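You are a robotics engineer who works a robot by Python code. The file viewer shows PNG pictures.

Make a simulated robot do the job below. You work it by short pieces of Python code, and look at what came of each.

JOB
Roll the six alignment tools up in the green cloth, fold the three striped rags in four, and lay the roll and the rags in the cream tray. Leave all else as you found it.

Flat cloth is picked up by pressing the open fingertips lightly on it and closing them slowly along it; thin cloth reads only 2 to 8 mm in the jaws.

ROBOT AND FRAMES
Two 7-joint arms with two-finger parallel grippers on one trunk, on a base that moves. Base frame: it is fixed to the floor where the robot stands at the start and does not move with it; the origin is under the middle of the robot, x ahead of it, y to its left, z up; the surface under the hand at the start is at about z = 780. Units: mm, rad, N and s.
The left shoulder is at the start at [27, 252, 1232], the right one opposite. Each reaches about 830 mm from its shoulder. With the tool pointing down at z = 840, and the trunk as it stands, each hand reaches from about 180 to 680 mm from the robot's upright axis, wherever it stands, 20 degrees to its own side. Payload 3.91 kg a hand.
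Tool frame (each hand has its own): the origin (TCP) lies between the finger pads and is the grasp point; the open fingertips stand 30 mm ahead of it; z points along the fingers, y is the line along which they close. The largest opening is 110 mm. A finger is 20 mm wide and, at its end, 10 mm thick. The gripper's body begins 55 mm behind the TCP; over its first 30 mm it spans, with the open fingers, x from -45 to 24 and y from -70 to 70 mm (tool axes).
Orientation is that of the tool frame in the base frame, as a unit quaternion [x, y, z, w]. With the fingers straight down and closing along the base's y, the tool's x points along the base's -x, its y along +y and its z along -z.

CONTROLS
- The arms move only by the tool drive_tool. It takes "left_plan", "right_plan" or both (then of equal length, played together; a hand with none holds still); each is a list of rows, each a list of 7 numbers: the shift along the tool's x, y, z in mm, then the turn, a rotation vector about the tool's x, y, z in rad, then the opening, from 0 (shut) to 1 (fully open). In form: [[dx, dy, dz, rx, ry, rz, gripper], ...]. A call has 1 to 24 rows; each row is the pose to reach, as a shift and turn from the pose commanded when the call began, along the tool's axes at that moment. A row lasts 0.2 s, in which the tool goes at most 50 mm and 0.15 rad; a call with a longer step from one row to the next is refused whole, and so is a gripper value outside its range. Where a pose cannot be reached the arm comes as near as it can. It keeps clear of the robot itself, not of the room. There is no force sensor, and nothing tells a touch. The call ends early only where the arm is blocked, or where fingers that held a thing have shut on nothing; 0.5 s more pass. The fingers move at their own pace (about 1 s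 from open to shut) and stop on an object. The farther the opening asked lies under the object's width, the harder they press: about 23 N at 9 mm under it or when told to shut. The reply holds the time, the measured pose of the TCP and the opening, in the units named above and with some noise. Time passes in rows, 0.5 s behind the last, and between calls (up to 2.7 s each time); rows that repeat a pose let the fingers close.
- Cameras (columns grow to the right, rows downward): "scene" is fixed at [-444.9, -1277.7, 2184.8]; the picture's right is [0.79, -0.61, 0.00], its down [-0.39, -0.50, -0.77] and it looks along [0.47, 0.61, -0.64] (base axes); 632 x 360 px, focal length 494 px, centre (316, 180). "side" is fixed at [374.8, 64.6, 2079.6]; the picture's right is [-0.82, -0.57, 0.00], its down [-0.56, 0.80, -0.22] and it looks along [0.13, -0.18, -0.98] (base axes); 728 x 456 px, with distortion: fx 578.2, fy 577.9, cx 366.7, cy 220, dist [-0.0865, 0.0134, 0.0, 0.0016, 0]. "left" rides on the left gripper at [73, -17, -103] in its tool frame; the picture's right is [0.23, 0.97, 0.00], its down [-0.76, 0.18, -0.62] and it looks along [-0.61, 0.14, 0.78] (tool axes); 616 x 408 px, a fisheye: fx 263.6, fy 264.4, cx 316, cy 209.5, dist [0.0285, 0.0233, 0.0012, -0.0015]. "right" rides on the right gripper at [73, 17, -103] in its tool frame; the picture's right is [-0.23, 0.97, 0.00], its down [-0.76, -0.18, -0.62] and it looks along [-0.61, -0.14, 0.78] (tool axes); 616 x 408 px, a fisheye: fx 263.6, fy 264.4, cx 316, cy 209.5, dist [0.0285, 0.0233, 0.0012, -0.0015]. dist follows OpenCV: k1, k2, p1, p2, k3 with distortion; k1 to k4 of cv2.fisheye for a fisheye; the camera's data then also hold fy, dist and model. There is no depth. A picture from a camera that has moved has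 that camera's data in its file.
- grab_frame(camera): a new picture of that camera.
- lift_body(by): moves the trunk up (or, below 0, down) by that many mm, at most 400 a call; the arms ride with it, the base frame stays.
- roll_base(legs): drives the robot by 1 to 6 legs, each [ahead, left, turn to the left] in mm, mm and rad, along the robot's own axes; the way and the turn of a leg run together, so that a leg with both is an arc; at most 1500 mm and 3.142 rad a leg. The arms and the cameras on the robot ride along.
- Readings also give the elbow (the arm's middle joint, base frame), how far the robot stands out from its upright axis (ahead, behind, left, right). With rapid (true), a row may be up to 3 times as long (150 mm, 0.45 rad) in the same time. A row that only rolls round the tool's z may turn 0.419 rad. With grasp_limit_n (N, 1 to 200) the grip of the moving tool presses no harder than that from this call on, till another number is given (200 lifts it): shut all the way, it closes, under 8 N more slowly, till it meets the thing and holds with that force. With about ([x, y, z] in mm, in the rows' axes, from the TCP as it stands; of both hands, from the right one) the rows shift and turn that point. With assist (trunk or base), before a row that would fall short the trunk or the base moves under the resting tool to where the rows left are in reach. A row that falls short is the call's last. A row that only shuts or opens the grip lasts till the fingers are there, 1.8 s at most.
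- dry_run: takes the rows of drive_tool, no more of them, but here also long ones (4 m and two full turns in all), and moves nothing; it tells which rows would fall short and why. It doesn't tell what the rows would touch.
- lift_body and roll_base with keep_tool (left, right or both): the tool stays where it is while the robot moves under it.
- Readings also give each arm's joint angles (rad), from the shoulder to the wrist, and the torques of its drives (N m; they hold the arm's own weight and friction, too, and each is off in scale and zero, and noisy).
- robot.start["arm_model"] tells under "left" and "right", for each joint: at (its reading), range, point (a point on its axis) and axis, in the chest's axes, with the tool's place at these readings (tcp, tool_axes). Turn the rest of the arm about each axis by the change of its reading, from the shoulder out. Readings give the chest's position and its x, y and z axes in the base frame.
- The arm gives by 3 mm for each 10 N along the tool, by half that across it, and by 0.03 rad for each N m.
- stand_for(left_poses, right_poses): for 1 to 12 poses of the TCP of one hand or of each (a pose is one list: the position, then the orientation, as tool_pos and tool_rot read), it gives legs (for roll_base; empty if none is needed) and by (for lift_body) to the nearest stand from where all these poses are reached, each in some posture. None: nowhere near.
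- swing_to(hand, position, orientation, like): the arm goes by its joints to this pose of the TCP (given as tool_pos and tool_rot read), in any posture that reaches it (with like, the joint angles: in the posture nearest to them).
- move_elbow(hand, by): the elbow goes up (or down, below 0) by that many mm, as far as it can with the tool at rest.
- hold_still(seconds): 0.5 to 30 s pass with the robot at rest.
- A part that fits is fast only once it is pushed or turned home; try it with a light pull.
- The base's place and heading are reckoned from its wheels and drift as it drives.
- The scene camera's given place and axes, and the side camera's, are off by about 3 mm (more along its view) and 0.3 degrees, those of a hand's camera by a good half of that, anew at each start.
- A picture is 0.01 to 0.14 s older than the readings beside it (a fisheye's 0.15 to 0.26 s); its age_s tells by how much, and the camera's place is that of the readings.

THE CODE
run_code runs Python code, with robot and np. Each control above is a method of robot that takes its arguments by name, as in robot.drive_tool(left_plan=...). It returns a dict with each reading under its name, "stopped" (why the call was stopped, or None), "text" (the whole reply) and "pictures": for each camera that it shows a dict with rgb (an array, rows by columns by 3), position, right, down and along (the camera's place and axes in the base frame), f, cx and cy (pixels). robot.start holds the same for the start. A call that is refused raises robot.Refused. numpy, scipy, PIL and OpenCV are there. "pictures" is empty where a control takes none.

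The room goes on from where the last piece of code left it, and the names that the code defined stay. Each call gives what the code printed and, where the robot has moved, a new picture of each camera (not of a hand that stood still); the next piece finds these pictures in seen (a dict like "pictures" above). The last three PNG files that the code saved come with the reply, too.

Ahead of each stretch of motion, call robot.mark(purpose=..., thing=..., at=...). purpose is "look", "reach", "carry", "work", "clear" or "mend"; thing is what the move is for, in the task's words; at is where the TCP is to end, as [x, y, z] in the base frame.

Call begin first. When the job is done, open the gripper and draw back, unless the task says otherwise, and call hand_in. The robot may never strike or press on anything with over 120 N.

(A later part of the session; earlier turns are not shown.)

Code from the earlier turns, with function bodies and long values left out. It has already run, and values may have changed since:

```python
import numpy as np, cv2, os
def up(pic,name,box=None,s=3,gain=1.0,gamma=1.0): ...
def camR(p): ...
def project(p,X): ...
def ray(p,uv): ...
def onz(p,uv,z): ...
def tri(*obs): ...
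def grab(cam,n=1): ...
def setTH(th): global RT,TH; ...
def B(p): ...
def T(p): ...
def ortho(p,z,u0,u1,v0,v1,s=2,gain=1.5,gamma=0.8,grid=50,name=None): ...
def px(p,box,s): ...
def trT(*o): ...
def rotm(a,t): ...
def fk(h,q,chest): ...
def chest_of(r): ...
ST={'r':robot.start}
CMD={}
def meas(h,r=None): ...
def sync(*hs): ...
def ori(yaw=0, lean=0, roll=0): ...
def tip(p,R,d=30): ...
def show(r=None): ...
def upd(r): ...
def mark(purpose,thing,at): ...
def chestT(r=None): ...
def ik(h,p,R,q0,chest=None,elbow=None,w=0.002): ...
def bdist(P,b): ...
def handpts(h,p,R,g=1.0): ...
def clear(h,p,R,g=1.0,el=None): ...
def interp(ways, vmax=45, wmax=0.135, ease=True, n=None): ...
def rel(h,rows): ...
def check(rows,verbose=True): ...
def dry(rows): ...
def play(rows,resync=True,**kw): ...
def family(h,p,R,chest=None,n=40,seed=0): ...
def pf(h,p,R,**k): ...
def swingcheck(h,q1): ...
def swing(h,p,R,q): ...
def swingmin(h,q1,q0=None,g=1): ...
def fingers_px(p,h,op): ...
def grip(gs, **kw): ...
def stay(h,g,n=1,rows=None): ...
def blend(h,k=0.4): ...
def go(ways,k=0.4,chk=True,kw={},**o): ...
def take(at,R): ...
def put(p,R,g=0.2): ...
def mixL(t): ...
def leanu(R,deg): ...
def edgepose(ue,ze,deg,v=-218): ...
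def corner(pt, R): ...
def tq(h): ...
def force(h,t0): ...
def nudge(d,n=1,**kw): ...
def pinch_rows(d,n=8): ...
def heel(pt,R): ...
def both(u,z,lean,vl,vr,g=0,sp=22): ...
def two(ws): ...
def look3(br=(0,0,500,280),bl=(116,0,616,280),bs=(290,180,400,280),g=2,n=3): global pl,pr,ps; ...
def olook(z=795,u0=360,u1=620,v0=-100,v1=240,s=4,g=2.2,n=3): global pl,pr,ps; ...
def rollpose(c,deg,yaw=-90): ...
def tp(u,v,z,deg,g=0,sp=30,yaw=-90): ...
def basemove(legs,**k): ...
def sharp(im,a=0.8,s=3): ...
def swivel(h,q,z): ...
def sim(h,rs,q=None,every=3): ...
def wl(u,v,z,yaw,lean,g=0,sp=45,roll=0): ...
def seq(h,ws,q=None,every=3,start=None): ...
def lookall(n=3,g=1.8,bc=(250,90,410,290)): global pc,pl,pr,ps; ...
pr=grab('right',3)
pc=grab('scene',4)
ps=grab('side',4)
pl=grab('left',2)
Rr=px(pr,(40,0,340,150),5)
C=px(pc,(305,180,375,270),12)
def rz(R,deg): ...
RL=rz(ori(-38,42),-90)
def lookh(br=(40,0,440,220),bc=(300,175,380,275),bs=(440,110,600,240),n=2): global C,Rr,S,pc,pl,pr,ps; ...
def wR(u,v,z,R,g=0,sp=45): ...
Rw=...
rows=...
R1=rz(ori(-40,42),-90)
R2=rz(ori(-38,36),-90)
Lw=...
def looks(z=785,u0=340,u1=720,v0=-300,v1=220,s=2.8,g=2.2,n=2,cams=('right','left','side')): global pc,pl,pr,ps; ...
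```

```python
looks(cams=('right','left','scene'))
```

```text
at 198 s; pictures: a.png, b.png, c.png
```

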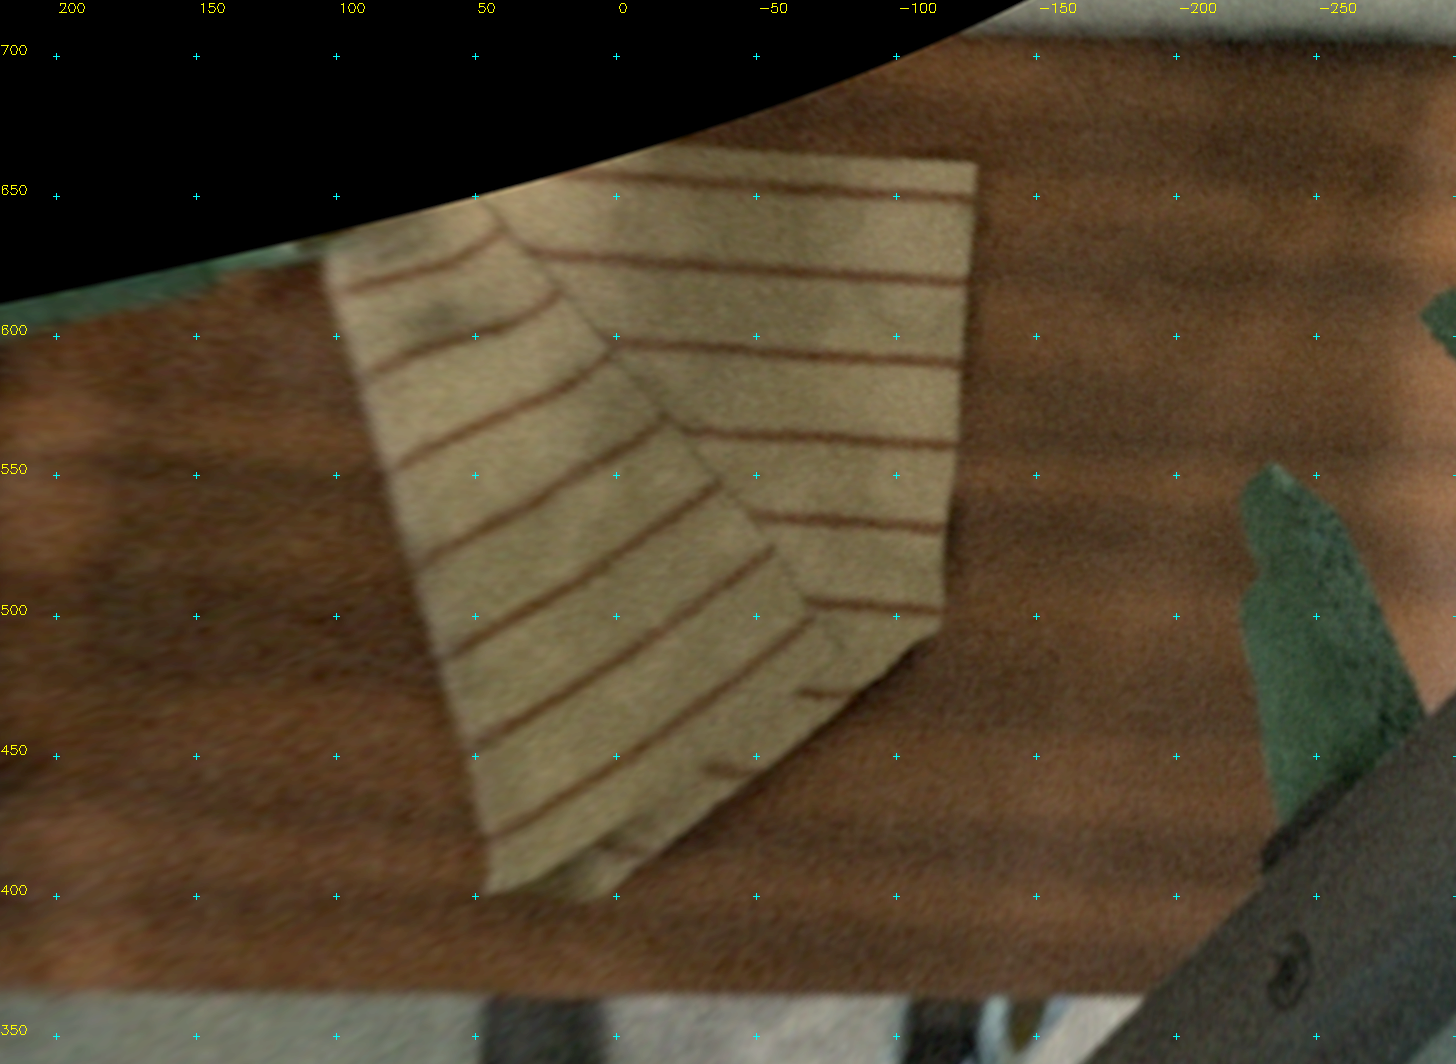

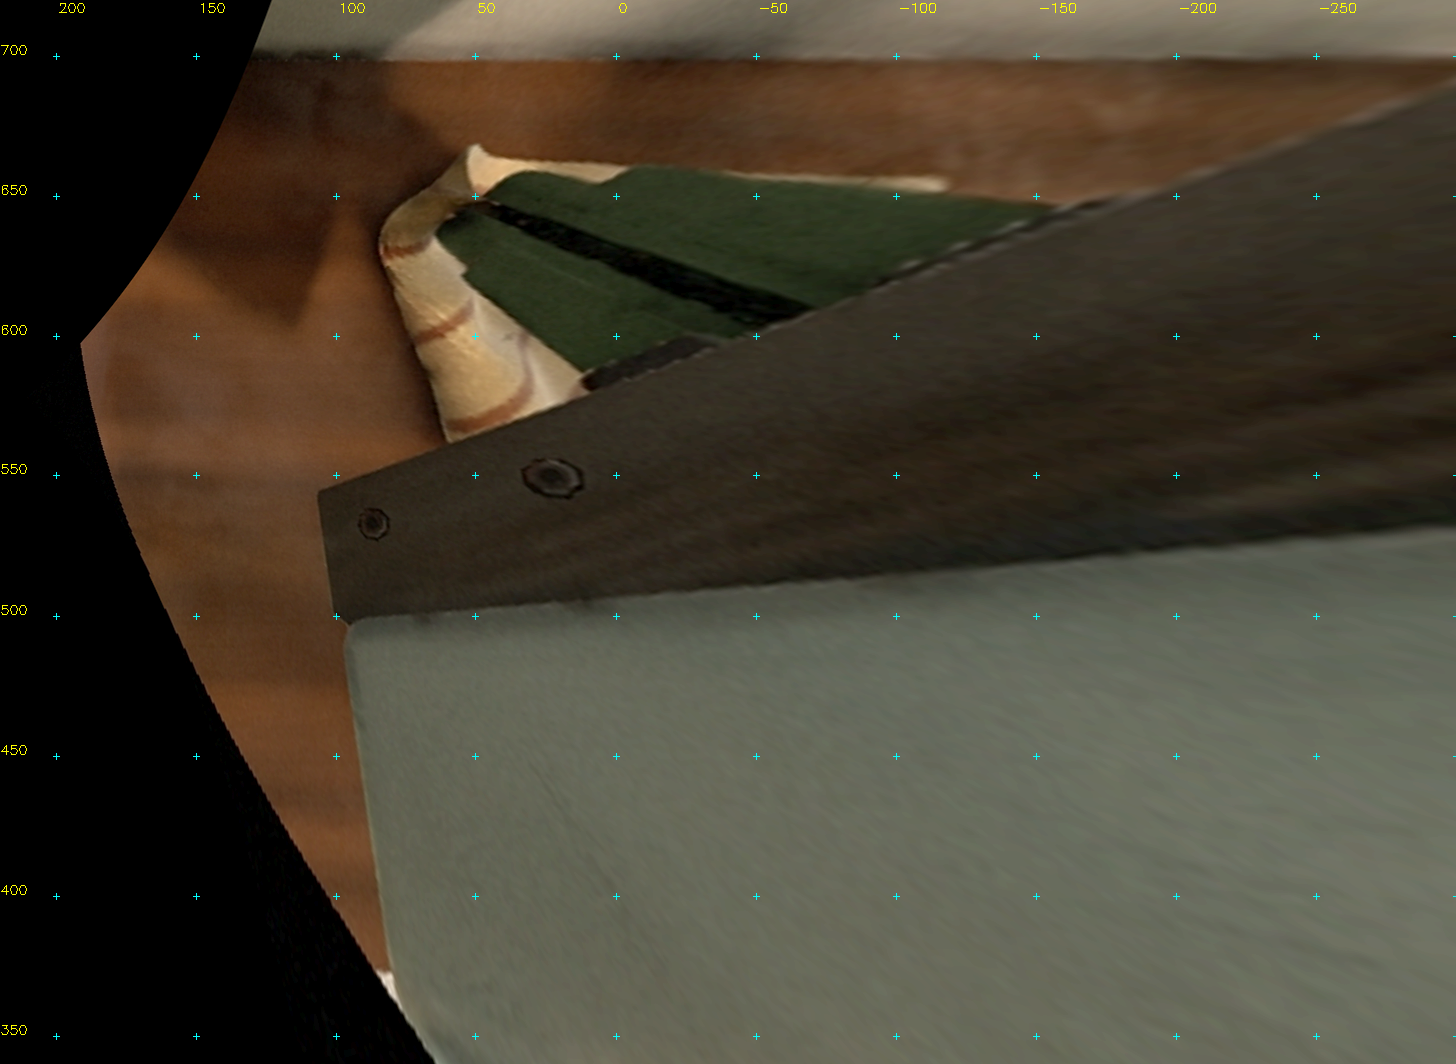

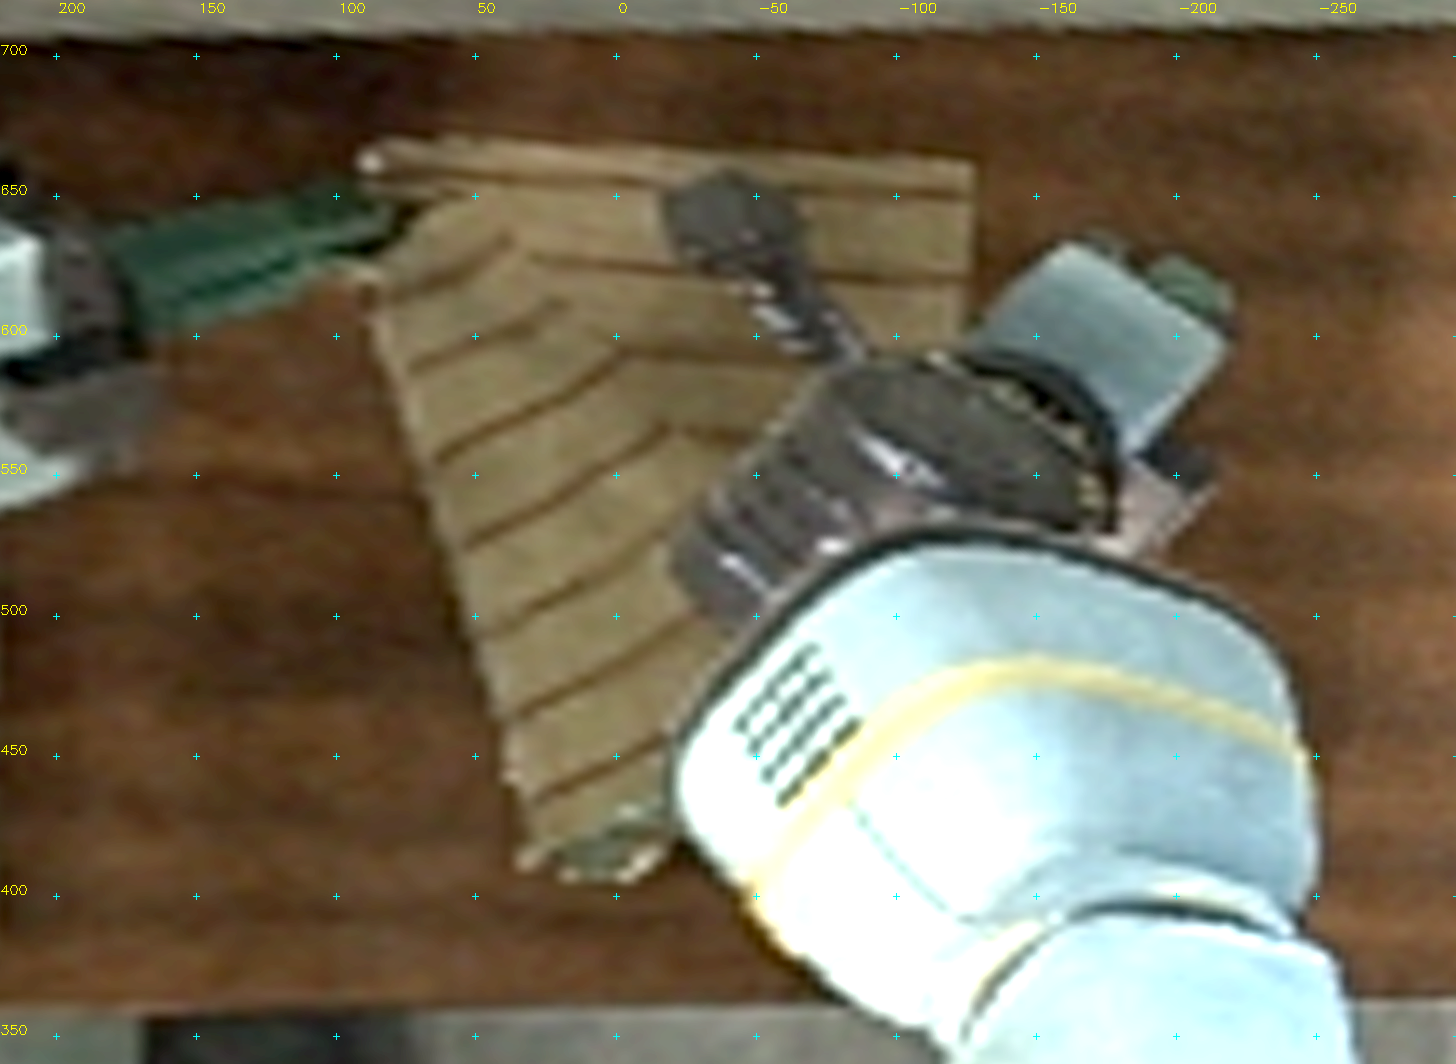

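```python
def pinchpose(c,yaw,lean,inner_sign,g=0.35,z=779):
    # c: heel point of the inner finger's pad face (u,v); inner_sign: +1 if the inner finger is on the tool's +y side
    R=ori(yaw,lean); half=55*g
    ctr=np.array([c[0],c[1],z])-inner_sign*half*R[:,1]
    return heel(ctr,R),R,inner_sign*half*R[:,1]
p,R,dR=pinchpose((636,-100),18,18,-1)
print(p,dR)
ways={'right':[(p+[-8,-25,45],R,0.35,40),(p+[0,0,12],R,0.35,25),(p,R,0.35,8)]}
mark('reach','beige striped rag, second corner',p)
t0={'right':tq('right')}
go(ways,k=0)
def lookr(h='right',box=(160,60,460,260),name='a.png',g=2.5,n=2):
    P=grab(h,n); up(P,name,box=box,s=1200/(box[2]-box[0]),gain=g,gamma=0.8); return P
pr=lookr()
```

```text
[ 641.27237483 -118.52754939  810.31284844] [-5.94857714 18.30783794 -0.        ]
right 9 rows ikerr 0.0 {'wall': 5, 'tips': -1} q [ 1.97  0.14 -2.18  1.07 -1.5   0.77  0.68] el [ 388. -320. 1142.]
right at [ 641.5 -118.1  814.7] err [0.2 0.4 4.4] ang 0.005 open 38.5 el [ 386. -326. 1134.]
at 200 s; pictures: scene, right, side, a.png
```

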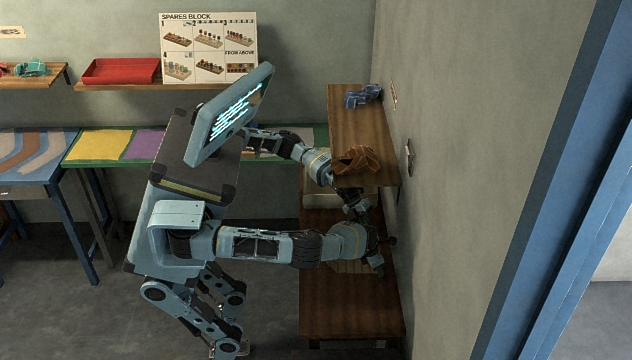

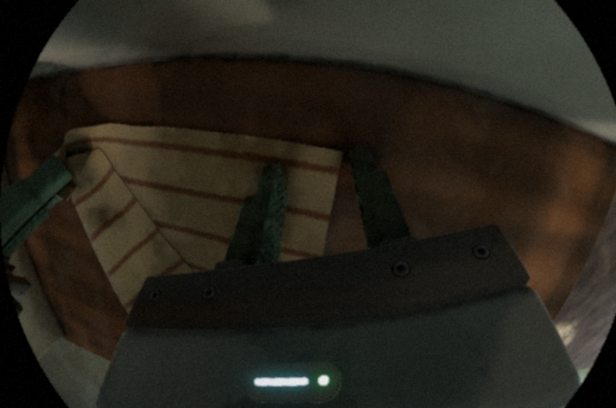

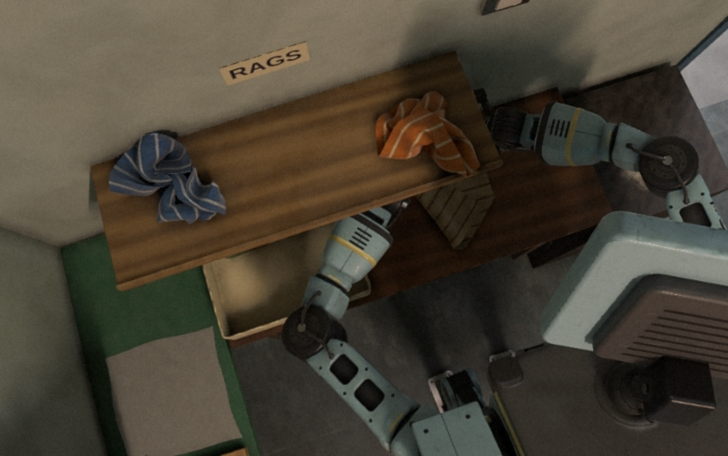

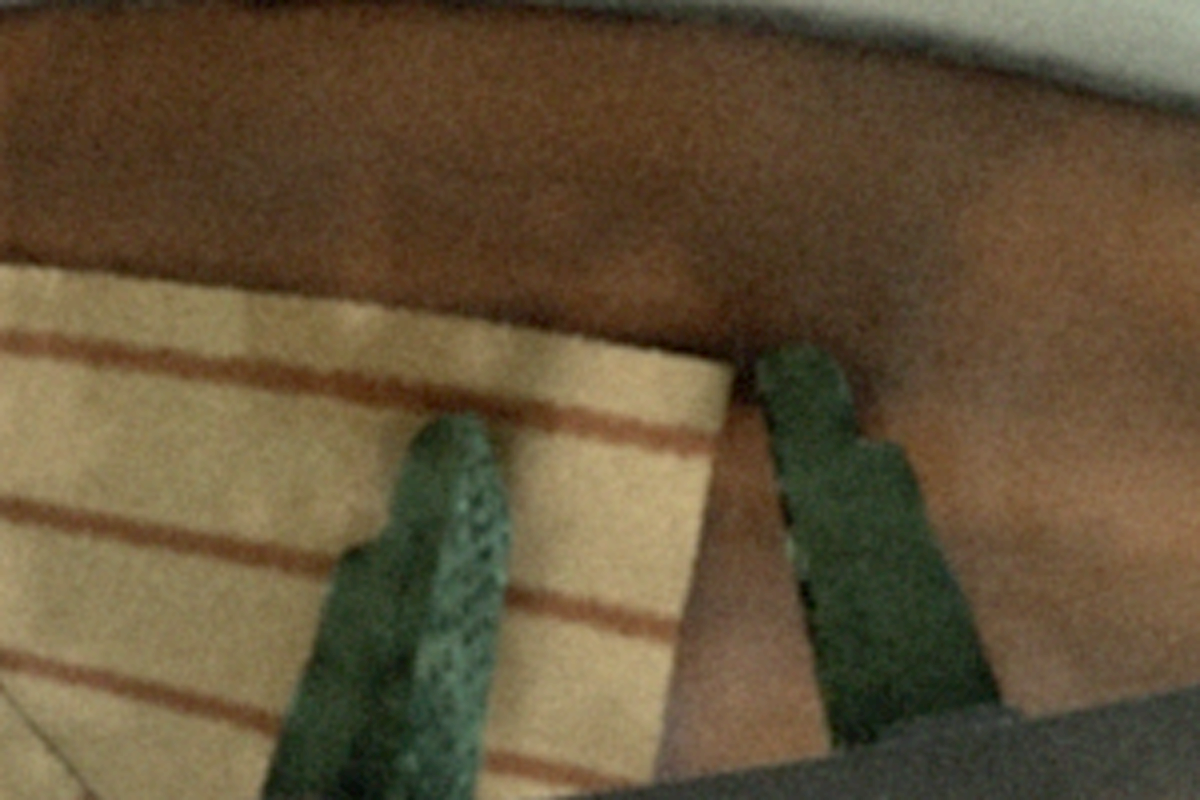

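```python
CMD['right']=(CMD['right'][0]+[0,0,1.2],CMD['right'][1])
mark('work','pinch second corner of beige striped rag',CMD['right'][0]+dR)
play(pinch_rows({'right':dR},7),resync=False,grasp_limit_n=200)
pr=lookr()
```

```text
right at [ 636.4 -100.9  814.5] err [ 1.1 -0.7  3. ] ang 0.005 open 7.0 el [ 387. -314. 1135.]
at 202 s; pictures: scene, right, side, a.png
```

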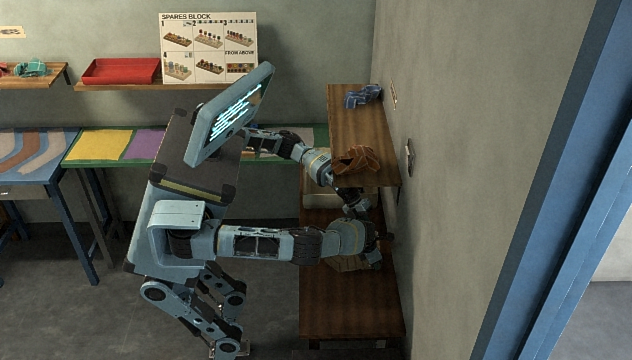

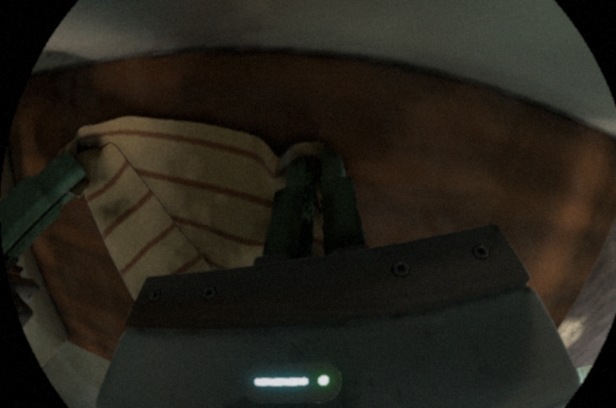

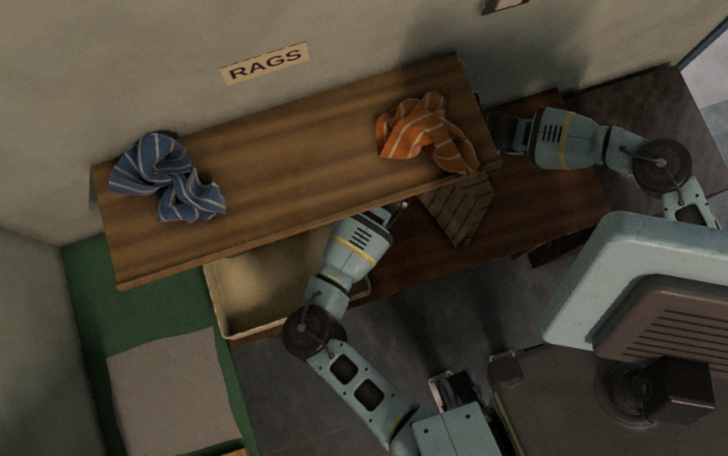

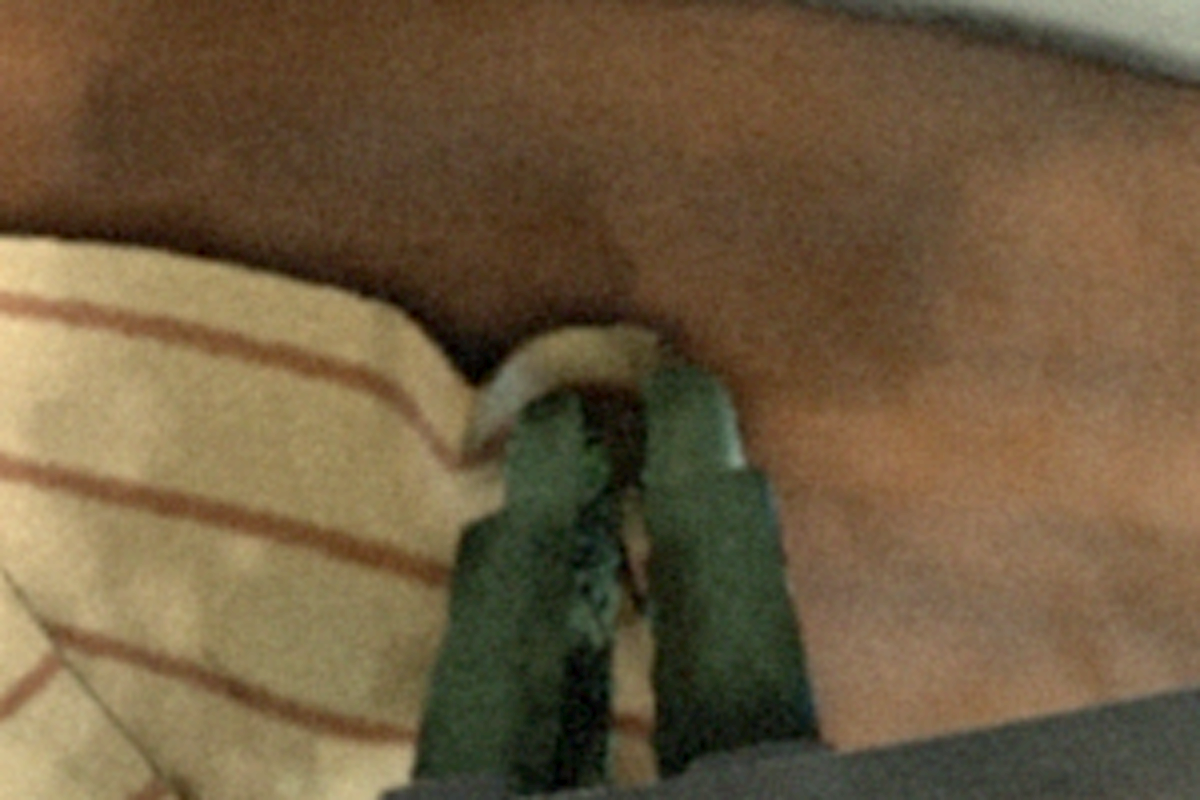

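```python
RR=CMD['right'][1]
ways={'right':[(CMD['right'][0]+[-3,-2,14],RR,0,6),(CMD['right'][0]+[-22,-12,40],RR,0,20)],'left':[(CMD['left'][0]+[-2,0,3],CMD['left'][1],0,6),(CMD['left'][0]+[-20,0,20],CMD['left'][1],0,20)]}
mark('carry','lift beige striped rag by two corners',ways['right'][-1][0])
go(ways,k=0,chk=False)
pr=lookr(box=(20,60,460,290))
```

```text
right at [ 612.4 -112.   849.8] err [-0.9  0.2 -1.7] ang 0.002 open 1.9 el [ 386. -344. 1174.]
left at [601.9  75.2 846.6] err [-0.1  0.2  0.1] ang 0.003 open 2.4 el [ 306.  372. 1020.]
at 203 s; pictures: scene, right, left, side, a.png
```

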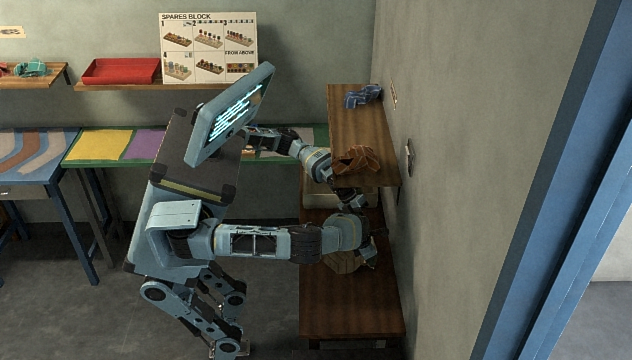

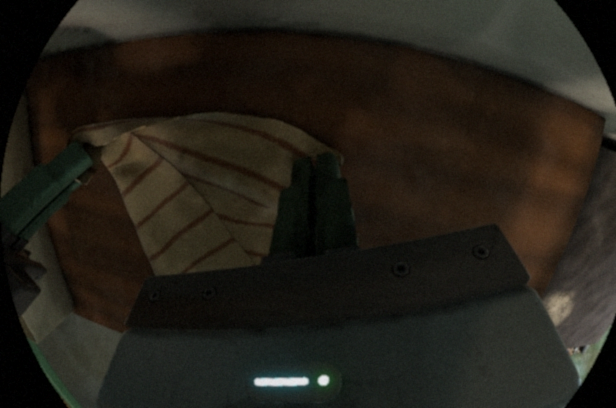

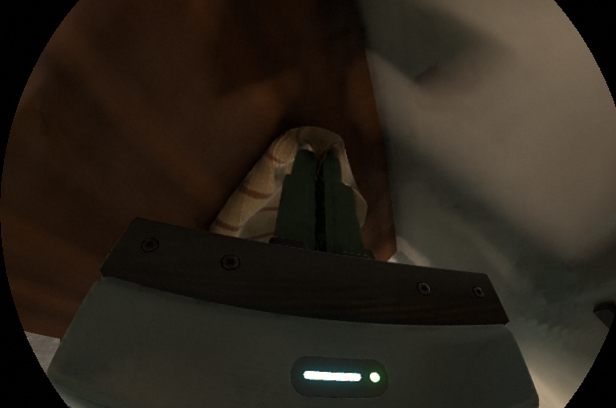

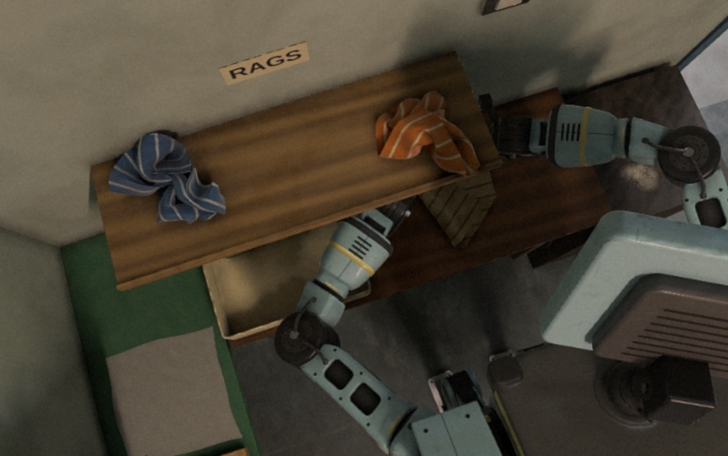

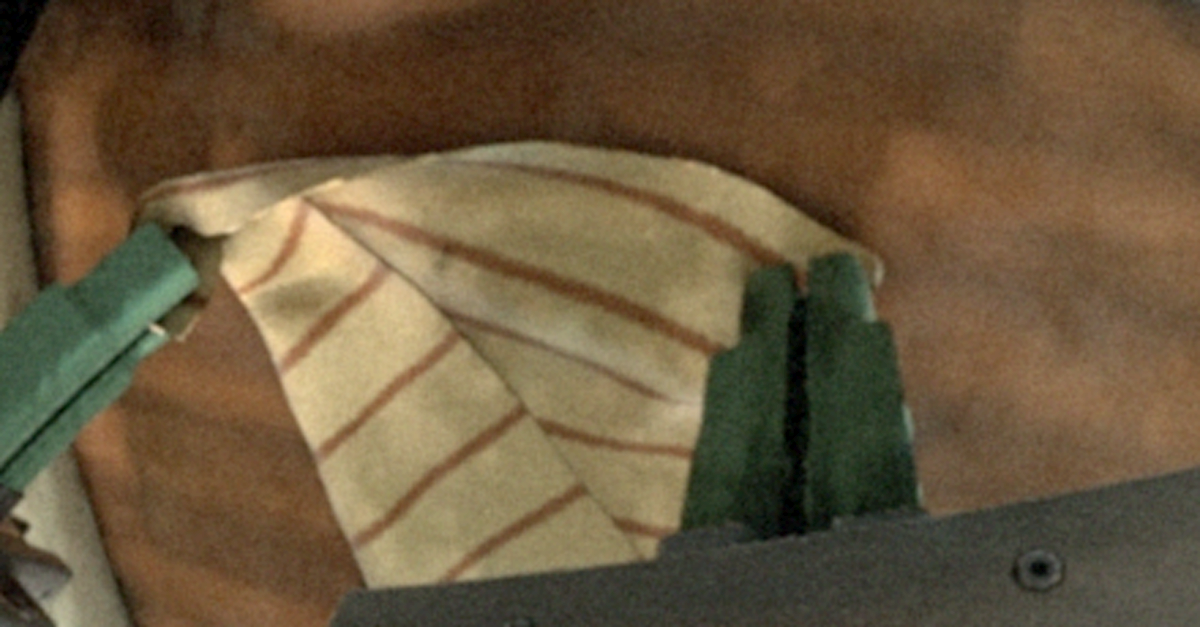

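```python
def Rzx(z,xh):
    z=np.array(z,float); z/=np.linalg.norm(z); x=np.array(xh,float); x-=z*(x@z); x/=np.linalg.norm(x); return np.c_[x,np.cross(z,x),z]
def wh(u,v,z,R,g=0,sp=45): return (heel([u,v,z],R),R,g,sp)
La=Rzx([0.48,-0.38,-0.79],[0.8,0.45,0.3]); Lb=Rzx([0.25,-0.42,-0.87],[1,0.1,0.2]); Lc=Rzx([0.1,-0.42,-0.9],[1,-0.15,0.1])
Ra=ori(15,18); Rb=ori(12,14); Rc=ori(10,10)
Lw=[wR(490,42,890,La,0,38),wR(392,18,1015,Lb,0,38),wR(338,8,1035,Lc,0,25)]
Rw=[wh(492,-140,885,Ra,0,38),wh(394,-168,1005,Rb,0,38),wh(338,-180,1022,Rc,0,25)]
rows=interp({'left':Lw,'right':Rw}); sim('left',rows['left'],every=3); sim('right',rows['right'],every=3); dry(rows)
print([round(np.linalg.norm((a[0]+30*a[1][:,2])-(b[0]+30*b[1][:,2]-9*b[1][:,0]))) for a,b in zip(rows['left'],rows['right'])])
```

```text
0 [586.  73. 852.] [ 1.42  0.64 -1.27  1.68 -2.26  0.96  1.9 ] [ 302.  380. 1021.] 0.0
   3 [492.  57. 901.] [ 1.46  0.76 -1.34  2.1  -2.39  1.11  1.84] [ 286.  415. 1042.] 0.0
   6 [425.  41. 987.] [ 1.65  0.78 -1.29  2.33 -2.08  1.31  1.73] [ 304.  418. 1090.] 0.0
   9 [ 365.   27. 1052.] [ 1.81  0.71 -1.18  2.38 -1.7   1.43  1.62] [ 325.  403. 1131.] 0.0
   11 [ 335.   21. 1062.] [ 1.84  0.68 -1.16  2.4  -1.57  1.45  1.56] [ 332.  394. 1138.] 0.0
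  min {'shelf': 15, 'lip': 15, 'tips': 41}
   0 [ 598. -115.  857.] [ 2.09  0.24 -2.15  1.39 -1.63  0.83  0.92] [ 384. -354. 1185.] 0.0
   3 [ 508. -136.  904.] [ 2.27  0.39 -2.18  1.86 -1.79  0.91  1.28] [ 363. -404. 1240.] 0.0
   6 [ 438. -156.  987.] [ 2.48  0.52 -2.11  2.16 -1.66  1.04  1.38] [ 327. -443. 1297.] 0.0
   9 [ 375. -173. 1046.] [ 2.64  0.62 -2.02  2.33 -1.43  1.15  1.41] [ 290. -469. 1332.] 0.0
   11 [ 342. -179. 1053.] [ 2.68  0.64 -2.    2.4  -1.35  1.18  1.46] [ 279. -476. 1339.] 0.0
  min {'wall': 49, 'tips': 45}
every row is in reach
[177, 179, 180, 181, 182, 183, 184, 185, 186, 187, 188, 188]
at 203 s; pictures: scene, side
```

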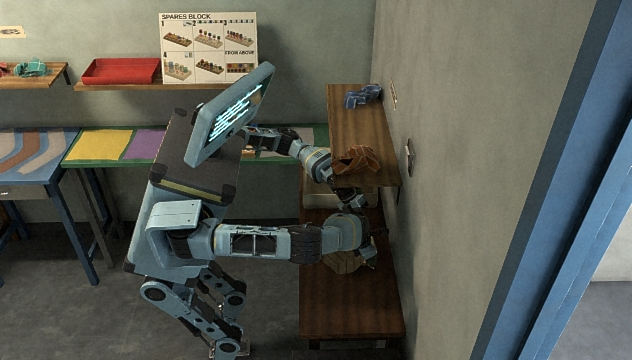

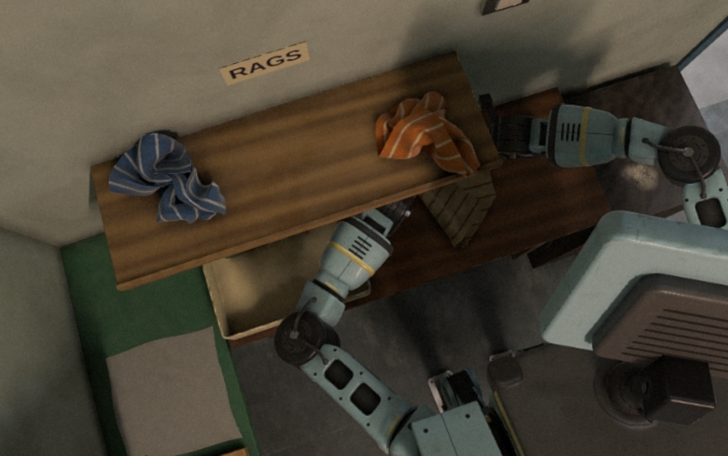

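```python
Lw=[wR(478,42,885,La,0,38),wR(385,18,1010,Lb,0,38),wR(338,8,1035,Lc,0,25)]
Rw=[wh(480,-140,880,Ra,0,38),wh(387,-168,1000,Rb,0,38),wh(338,-180,1022,Rc,0,25)]
rows=interp({'left':Lw,'right':Rw})
q0=swivel('right',np.array(ST['r']['right_joint angles']),1060); print(q0.round(2)); qq=sim('right',rows['right'],q=q0,every=4)
mark('carry','hang beige striped rag from two corners',Rw[-1][0])
upd(robot.move_elbow(hand='right',by=-110)); show()
go({'left':Lw,'right':Rw})
```

```text
[ 1.65  0.3  -1.45  1.3  -2.09  1.26  0.71]
   0 [ 596. -115.  855.] [ 1.65  0.34 -1.46  1.4  -2.1   1.28  0.77] [ 361. -383. 1063.] 0.0
   4 [ 476. -141.  914.] [ 1.67  0.57 -1.43  2.   -2.11  1.52  1.13] [ 337. -454. 1079.] 0.0
   8 [ 393. -166. 1028.] [ 1.84  0.64 -1.26  2.29 -1.76  1.77  1.37] [ 336. -475. 1136.] 0.0
   11 [ 342. -179. 1053.] [ 1.9   0.66 -1.19  2.4  -1.56  1.84  1.53] [ 335. -480. 1153.] 0.0
  min {'tips': 44}
left tcp [601.7  75.1 846.4] z [ 0.46 -0.36 -0.81] x [ 0.62  0.79 -0.  ] open 2.4 elbow [ 306.  372. 1020.] q [ 1.42  0.61 -1.26  1.59 -2.22  0.94  1.9 ]
right tcp [ 613.1 -112.1  849.6] z [ 0.29  0.09 -0.95] x [0.91 0.29 0.31] open 1.9 elbow [ 366. -369. 1069.] q [ 1.67  0.3  -1.5   1.29 -2.06  1.23  0.72]
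t 205.1 stopped None chest [  37.  -46. 1175.]
left 12 rows ikerr 0.0 {'shelf': 25, 'lip': 25, 'tips': 40} q [ 1.83  0.68 -1.15  2.4  -1.58  1.46  1.56] el [ 332.  394. 1137.]
right 12 rows ikerr 0.0 {'wall': 50, 'tips': 44} q [ 1.94  0.67 -1.24  2.4  -1.55  1.8   1.53] el [ 332. -484. 1165.]
left at [ 334.3   21.1 1062.9] err [-0.7  0.5  0.9] ang 0.004 open 2.5 el [ 332.  395. 1146.]
right at [ 341.8 -180.1 1052.2] err [ 0.2 -0.8 -0.9] ang 0.007 open 1.9 el [ 330. -487. 1176.]
at 208 s; pictures: scene, right, left, side
```

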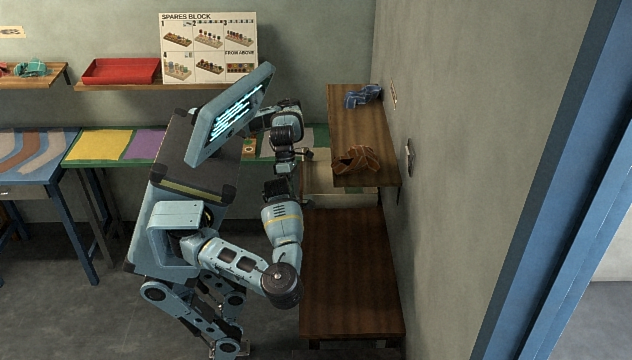

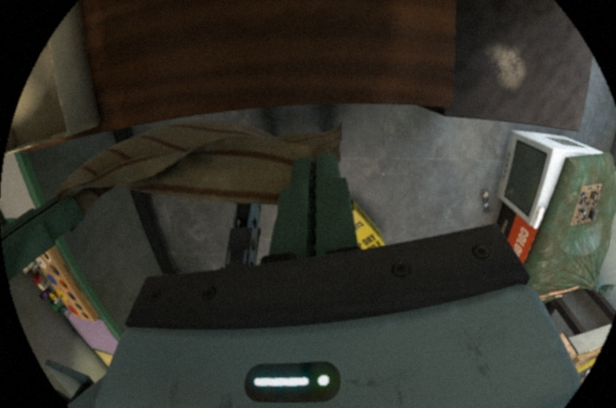

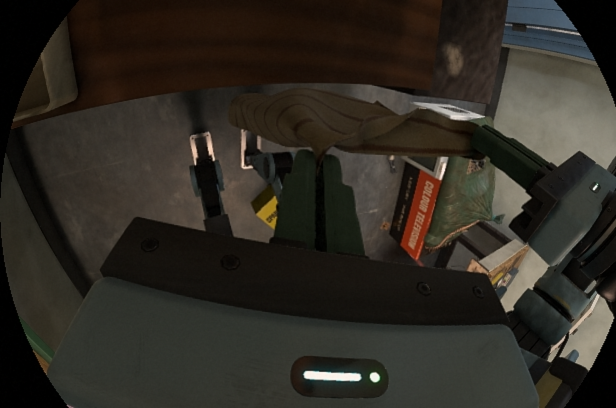

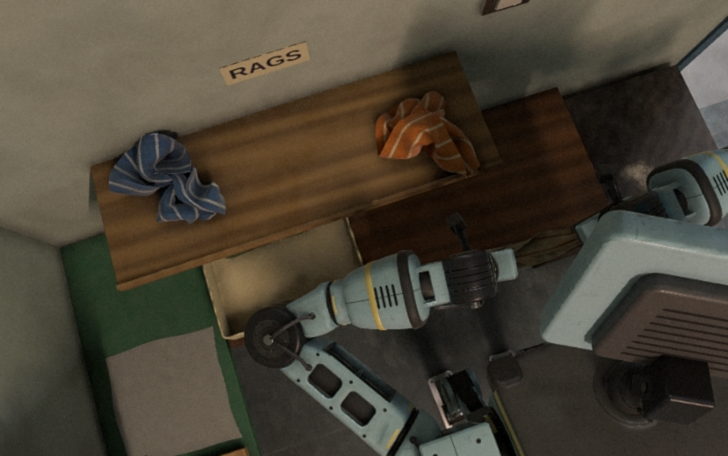

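```python
pr=grab('right',1); pl=grab('left',1); pc=grab('scene',2)
up(pr,'a.png',s=2.2,gain=2.2,gamma=0.8); up(pl,'b.png',s=2.2,gain=2.2,gamma=0.8); up(pc,'c.png',box=(240,150,380,320),s=6,gain=2,gamma=0.8)
```

```text
at 211 s; pictures: a.png, b.png, c.png
```

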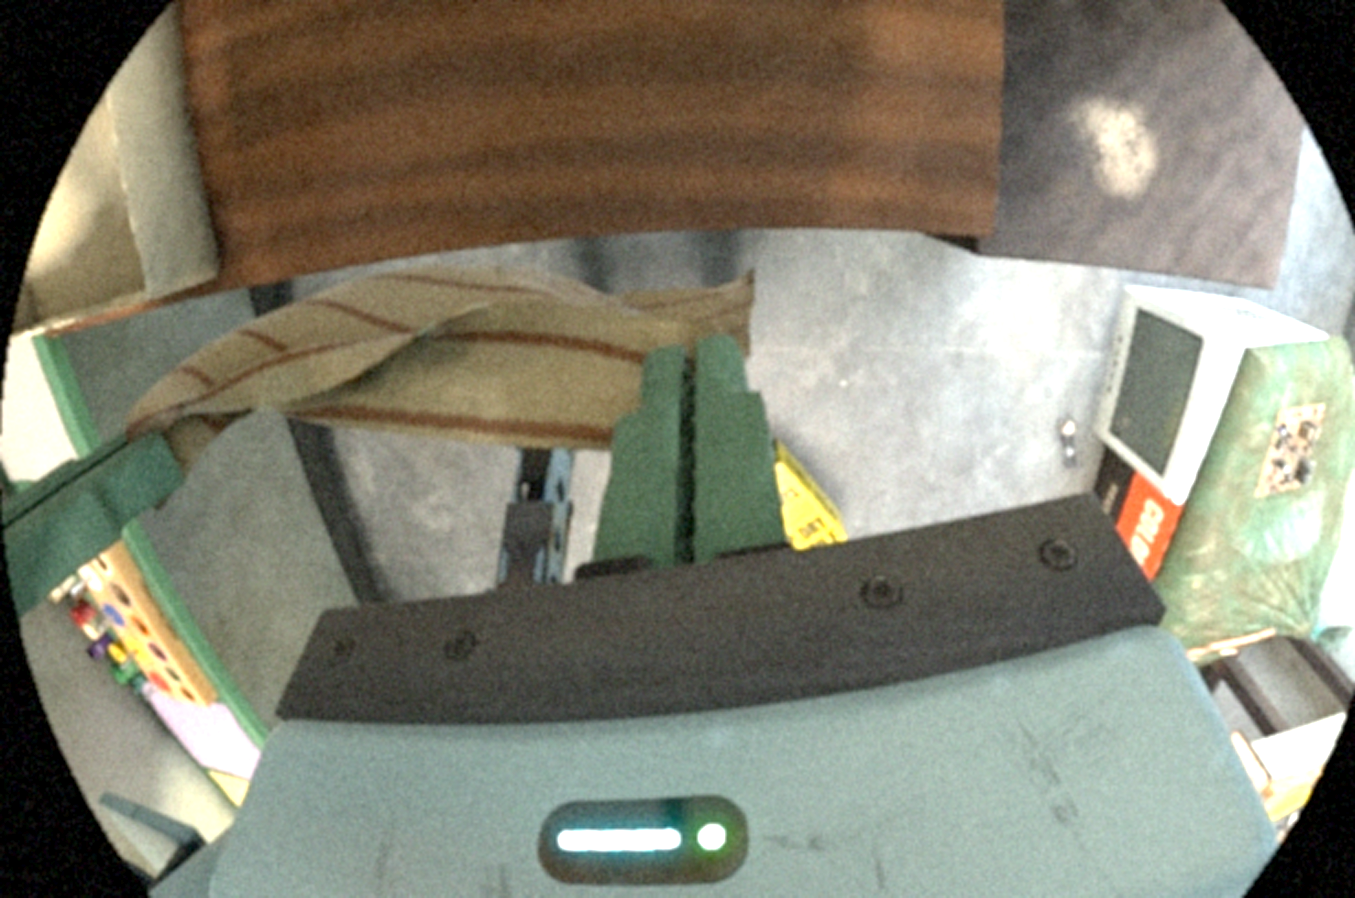

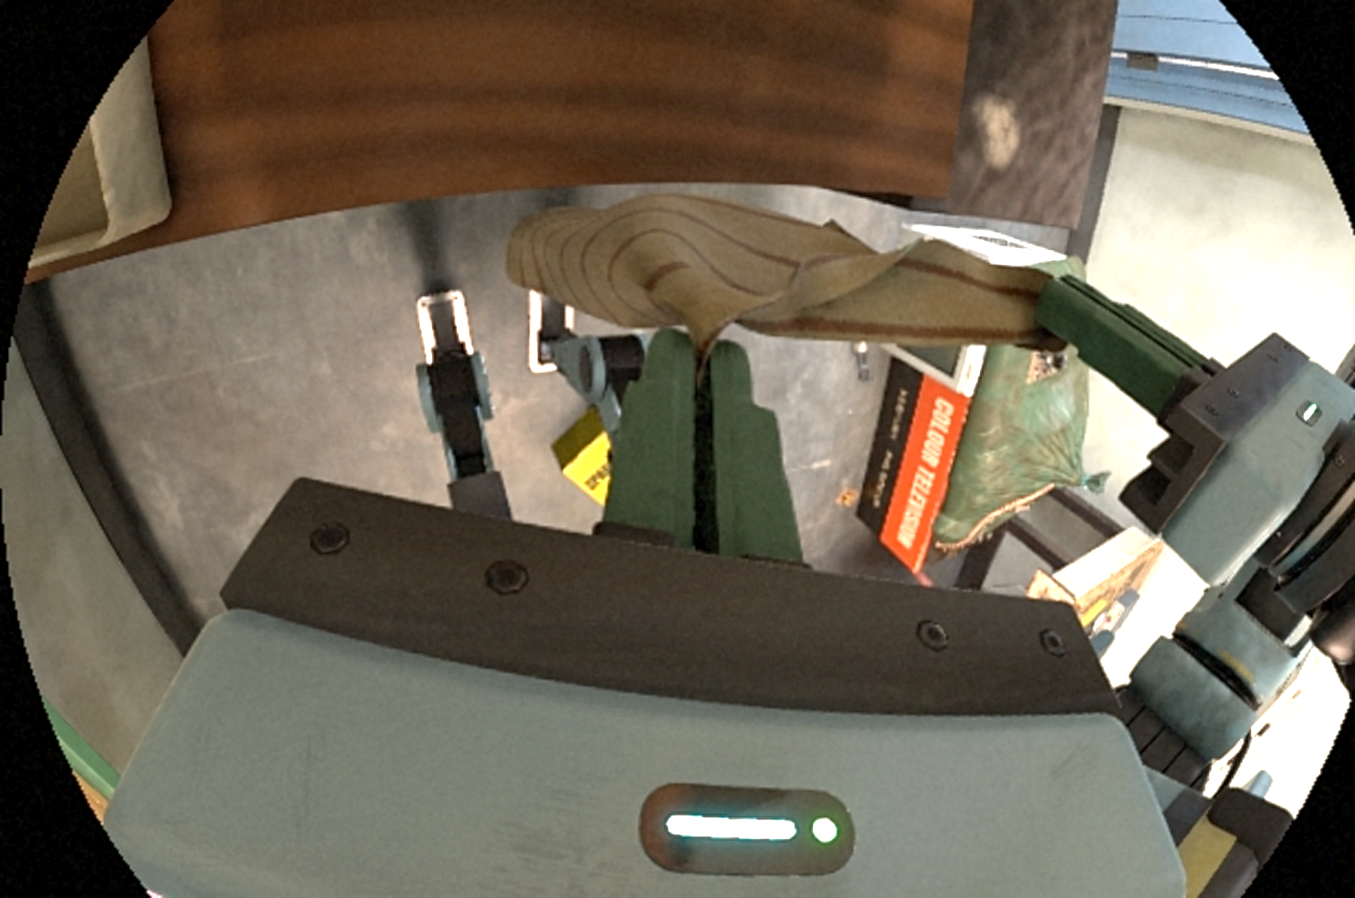

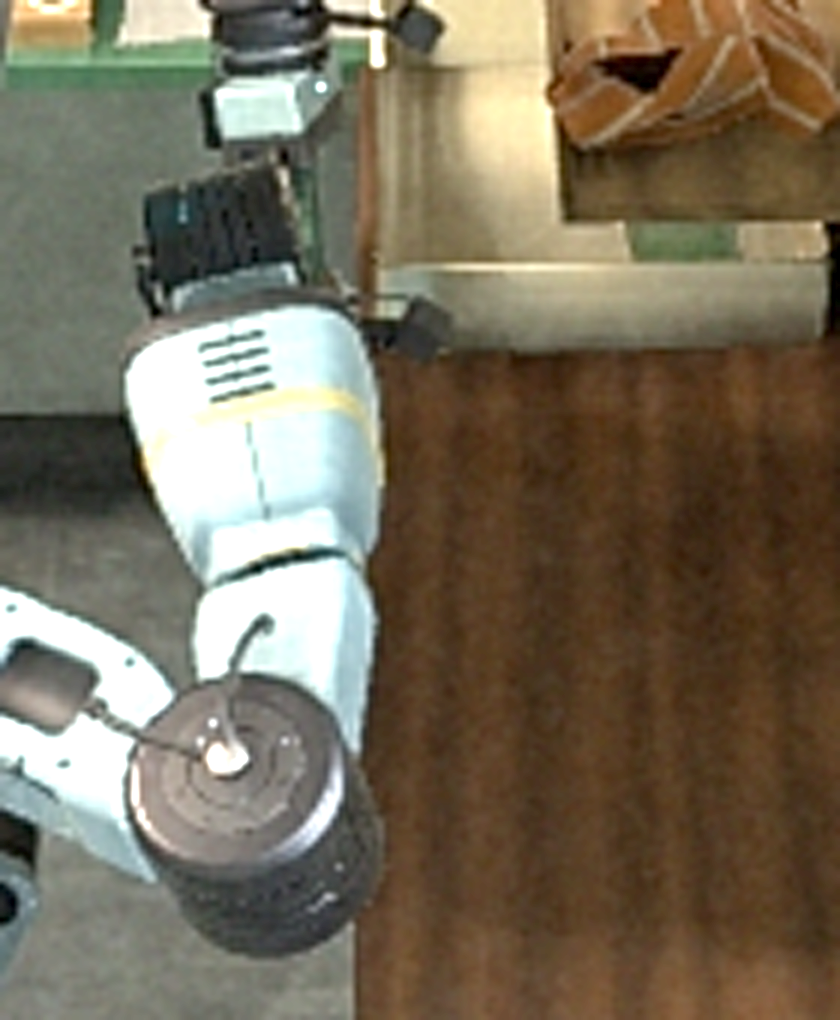

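```python
Ld=Rzx([0.12,-0.42,-0.9],[1,-0.3,0.1]); Le=Rzx([0.35,-0.4,-0.85],[1,-0.45,0.3]); Lf=Rzx([0.45,-0.38,-0.8],[1,-0.55,0.4])
Lw=[wR(345,8,925,Ld,0,40),wR(430,8,872,Le,0,35),wR(602,8,842,Lf,0,35)]
Rw=[wh(345,-180,905,ori(10,10),0,40),wh(415,-180,862,ori(10,15),0,35),wh(580,-180,838,ori(10,25),0,35)]
mark('work','draw beige striped rag flat onto the table',Lw[-1][0])
go({'left':Lw,'right':Rw})
```

```text
left 12 rows ikerr 0.0 {'shelf': 38, 'lip': 38, 'tips': 55} q [ 1.64  0.54 -1.53  1.63 -2.19  0.88  0.72] el [ 340.  351. 1064.]
right 12 rows ikerr 0.0 {'tips': 58} q [ 1.71  0.58 -1.57  1.69 -2.2   1.21  1.04] el [ 338. -456. 1085.]
left at [588.6  19.1 866. ] err [ 0.2 -0.4 -0.2] ang 0.007 open 2.4 el [ 339.  351. 1061.]
right at [ 575.7 -181.   867.8] err [ 0.2 -0.2 -1.2] ang 0.003 open 1.9 el [ 337. -456. 1082.]
at 214 s; pictures: scene, right, left, side
```

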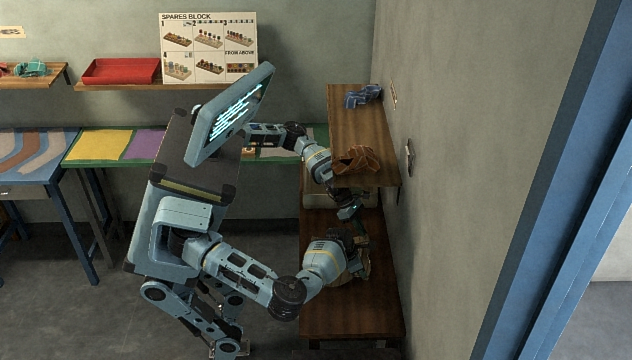

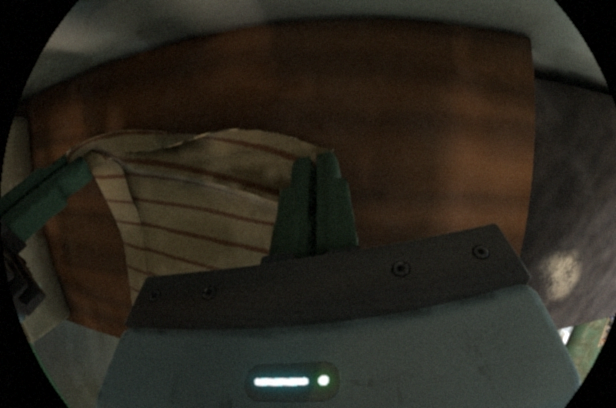

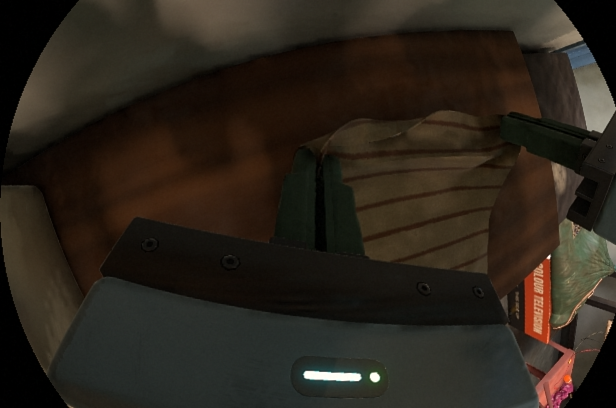

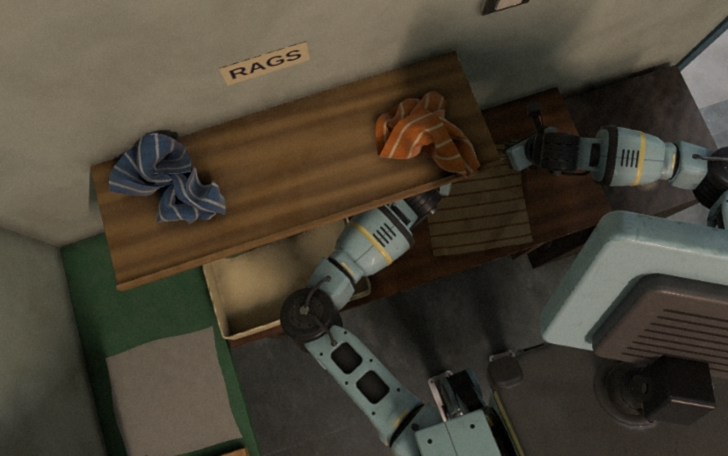

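```python
looks(z=783,u0=340,u1=680,v0=-280,v1=140,s=3,cams=('side','scene','right'))
```

```text
at 214 s; pictures: a.png, b.png, c.png
```

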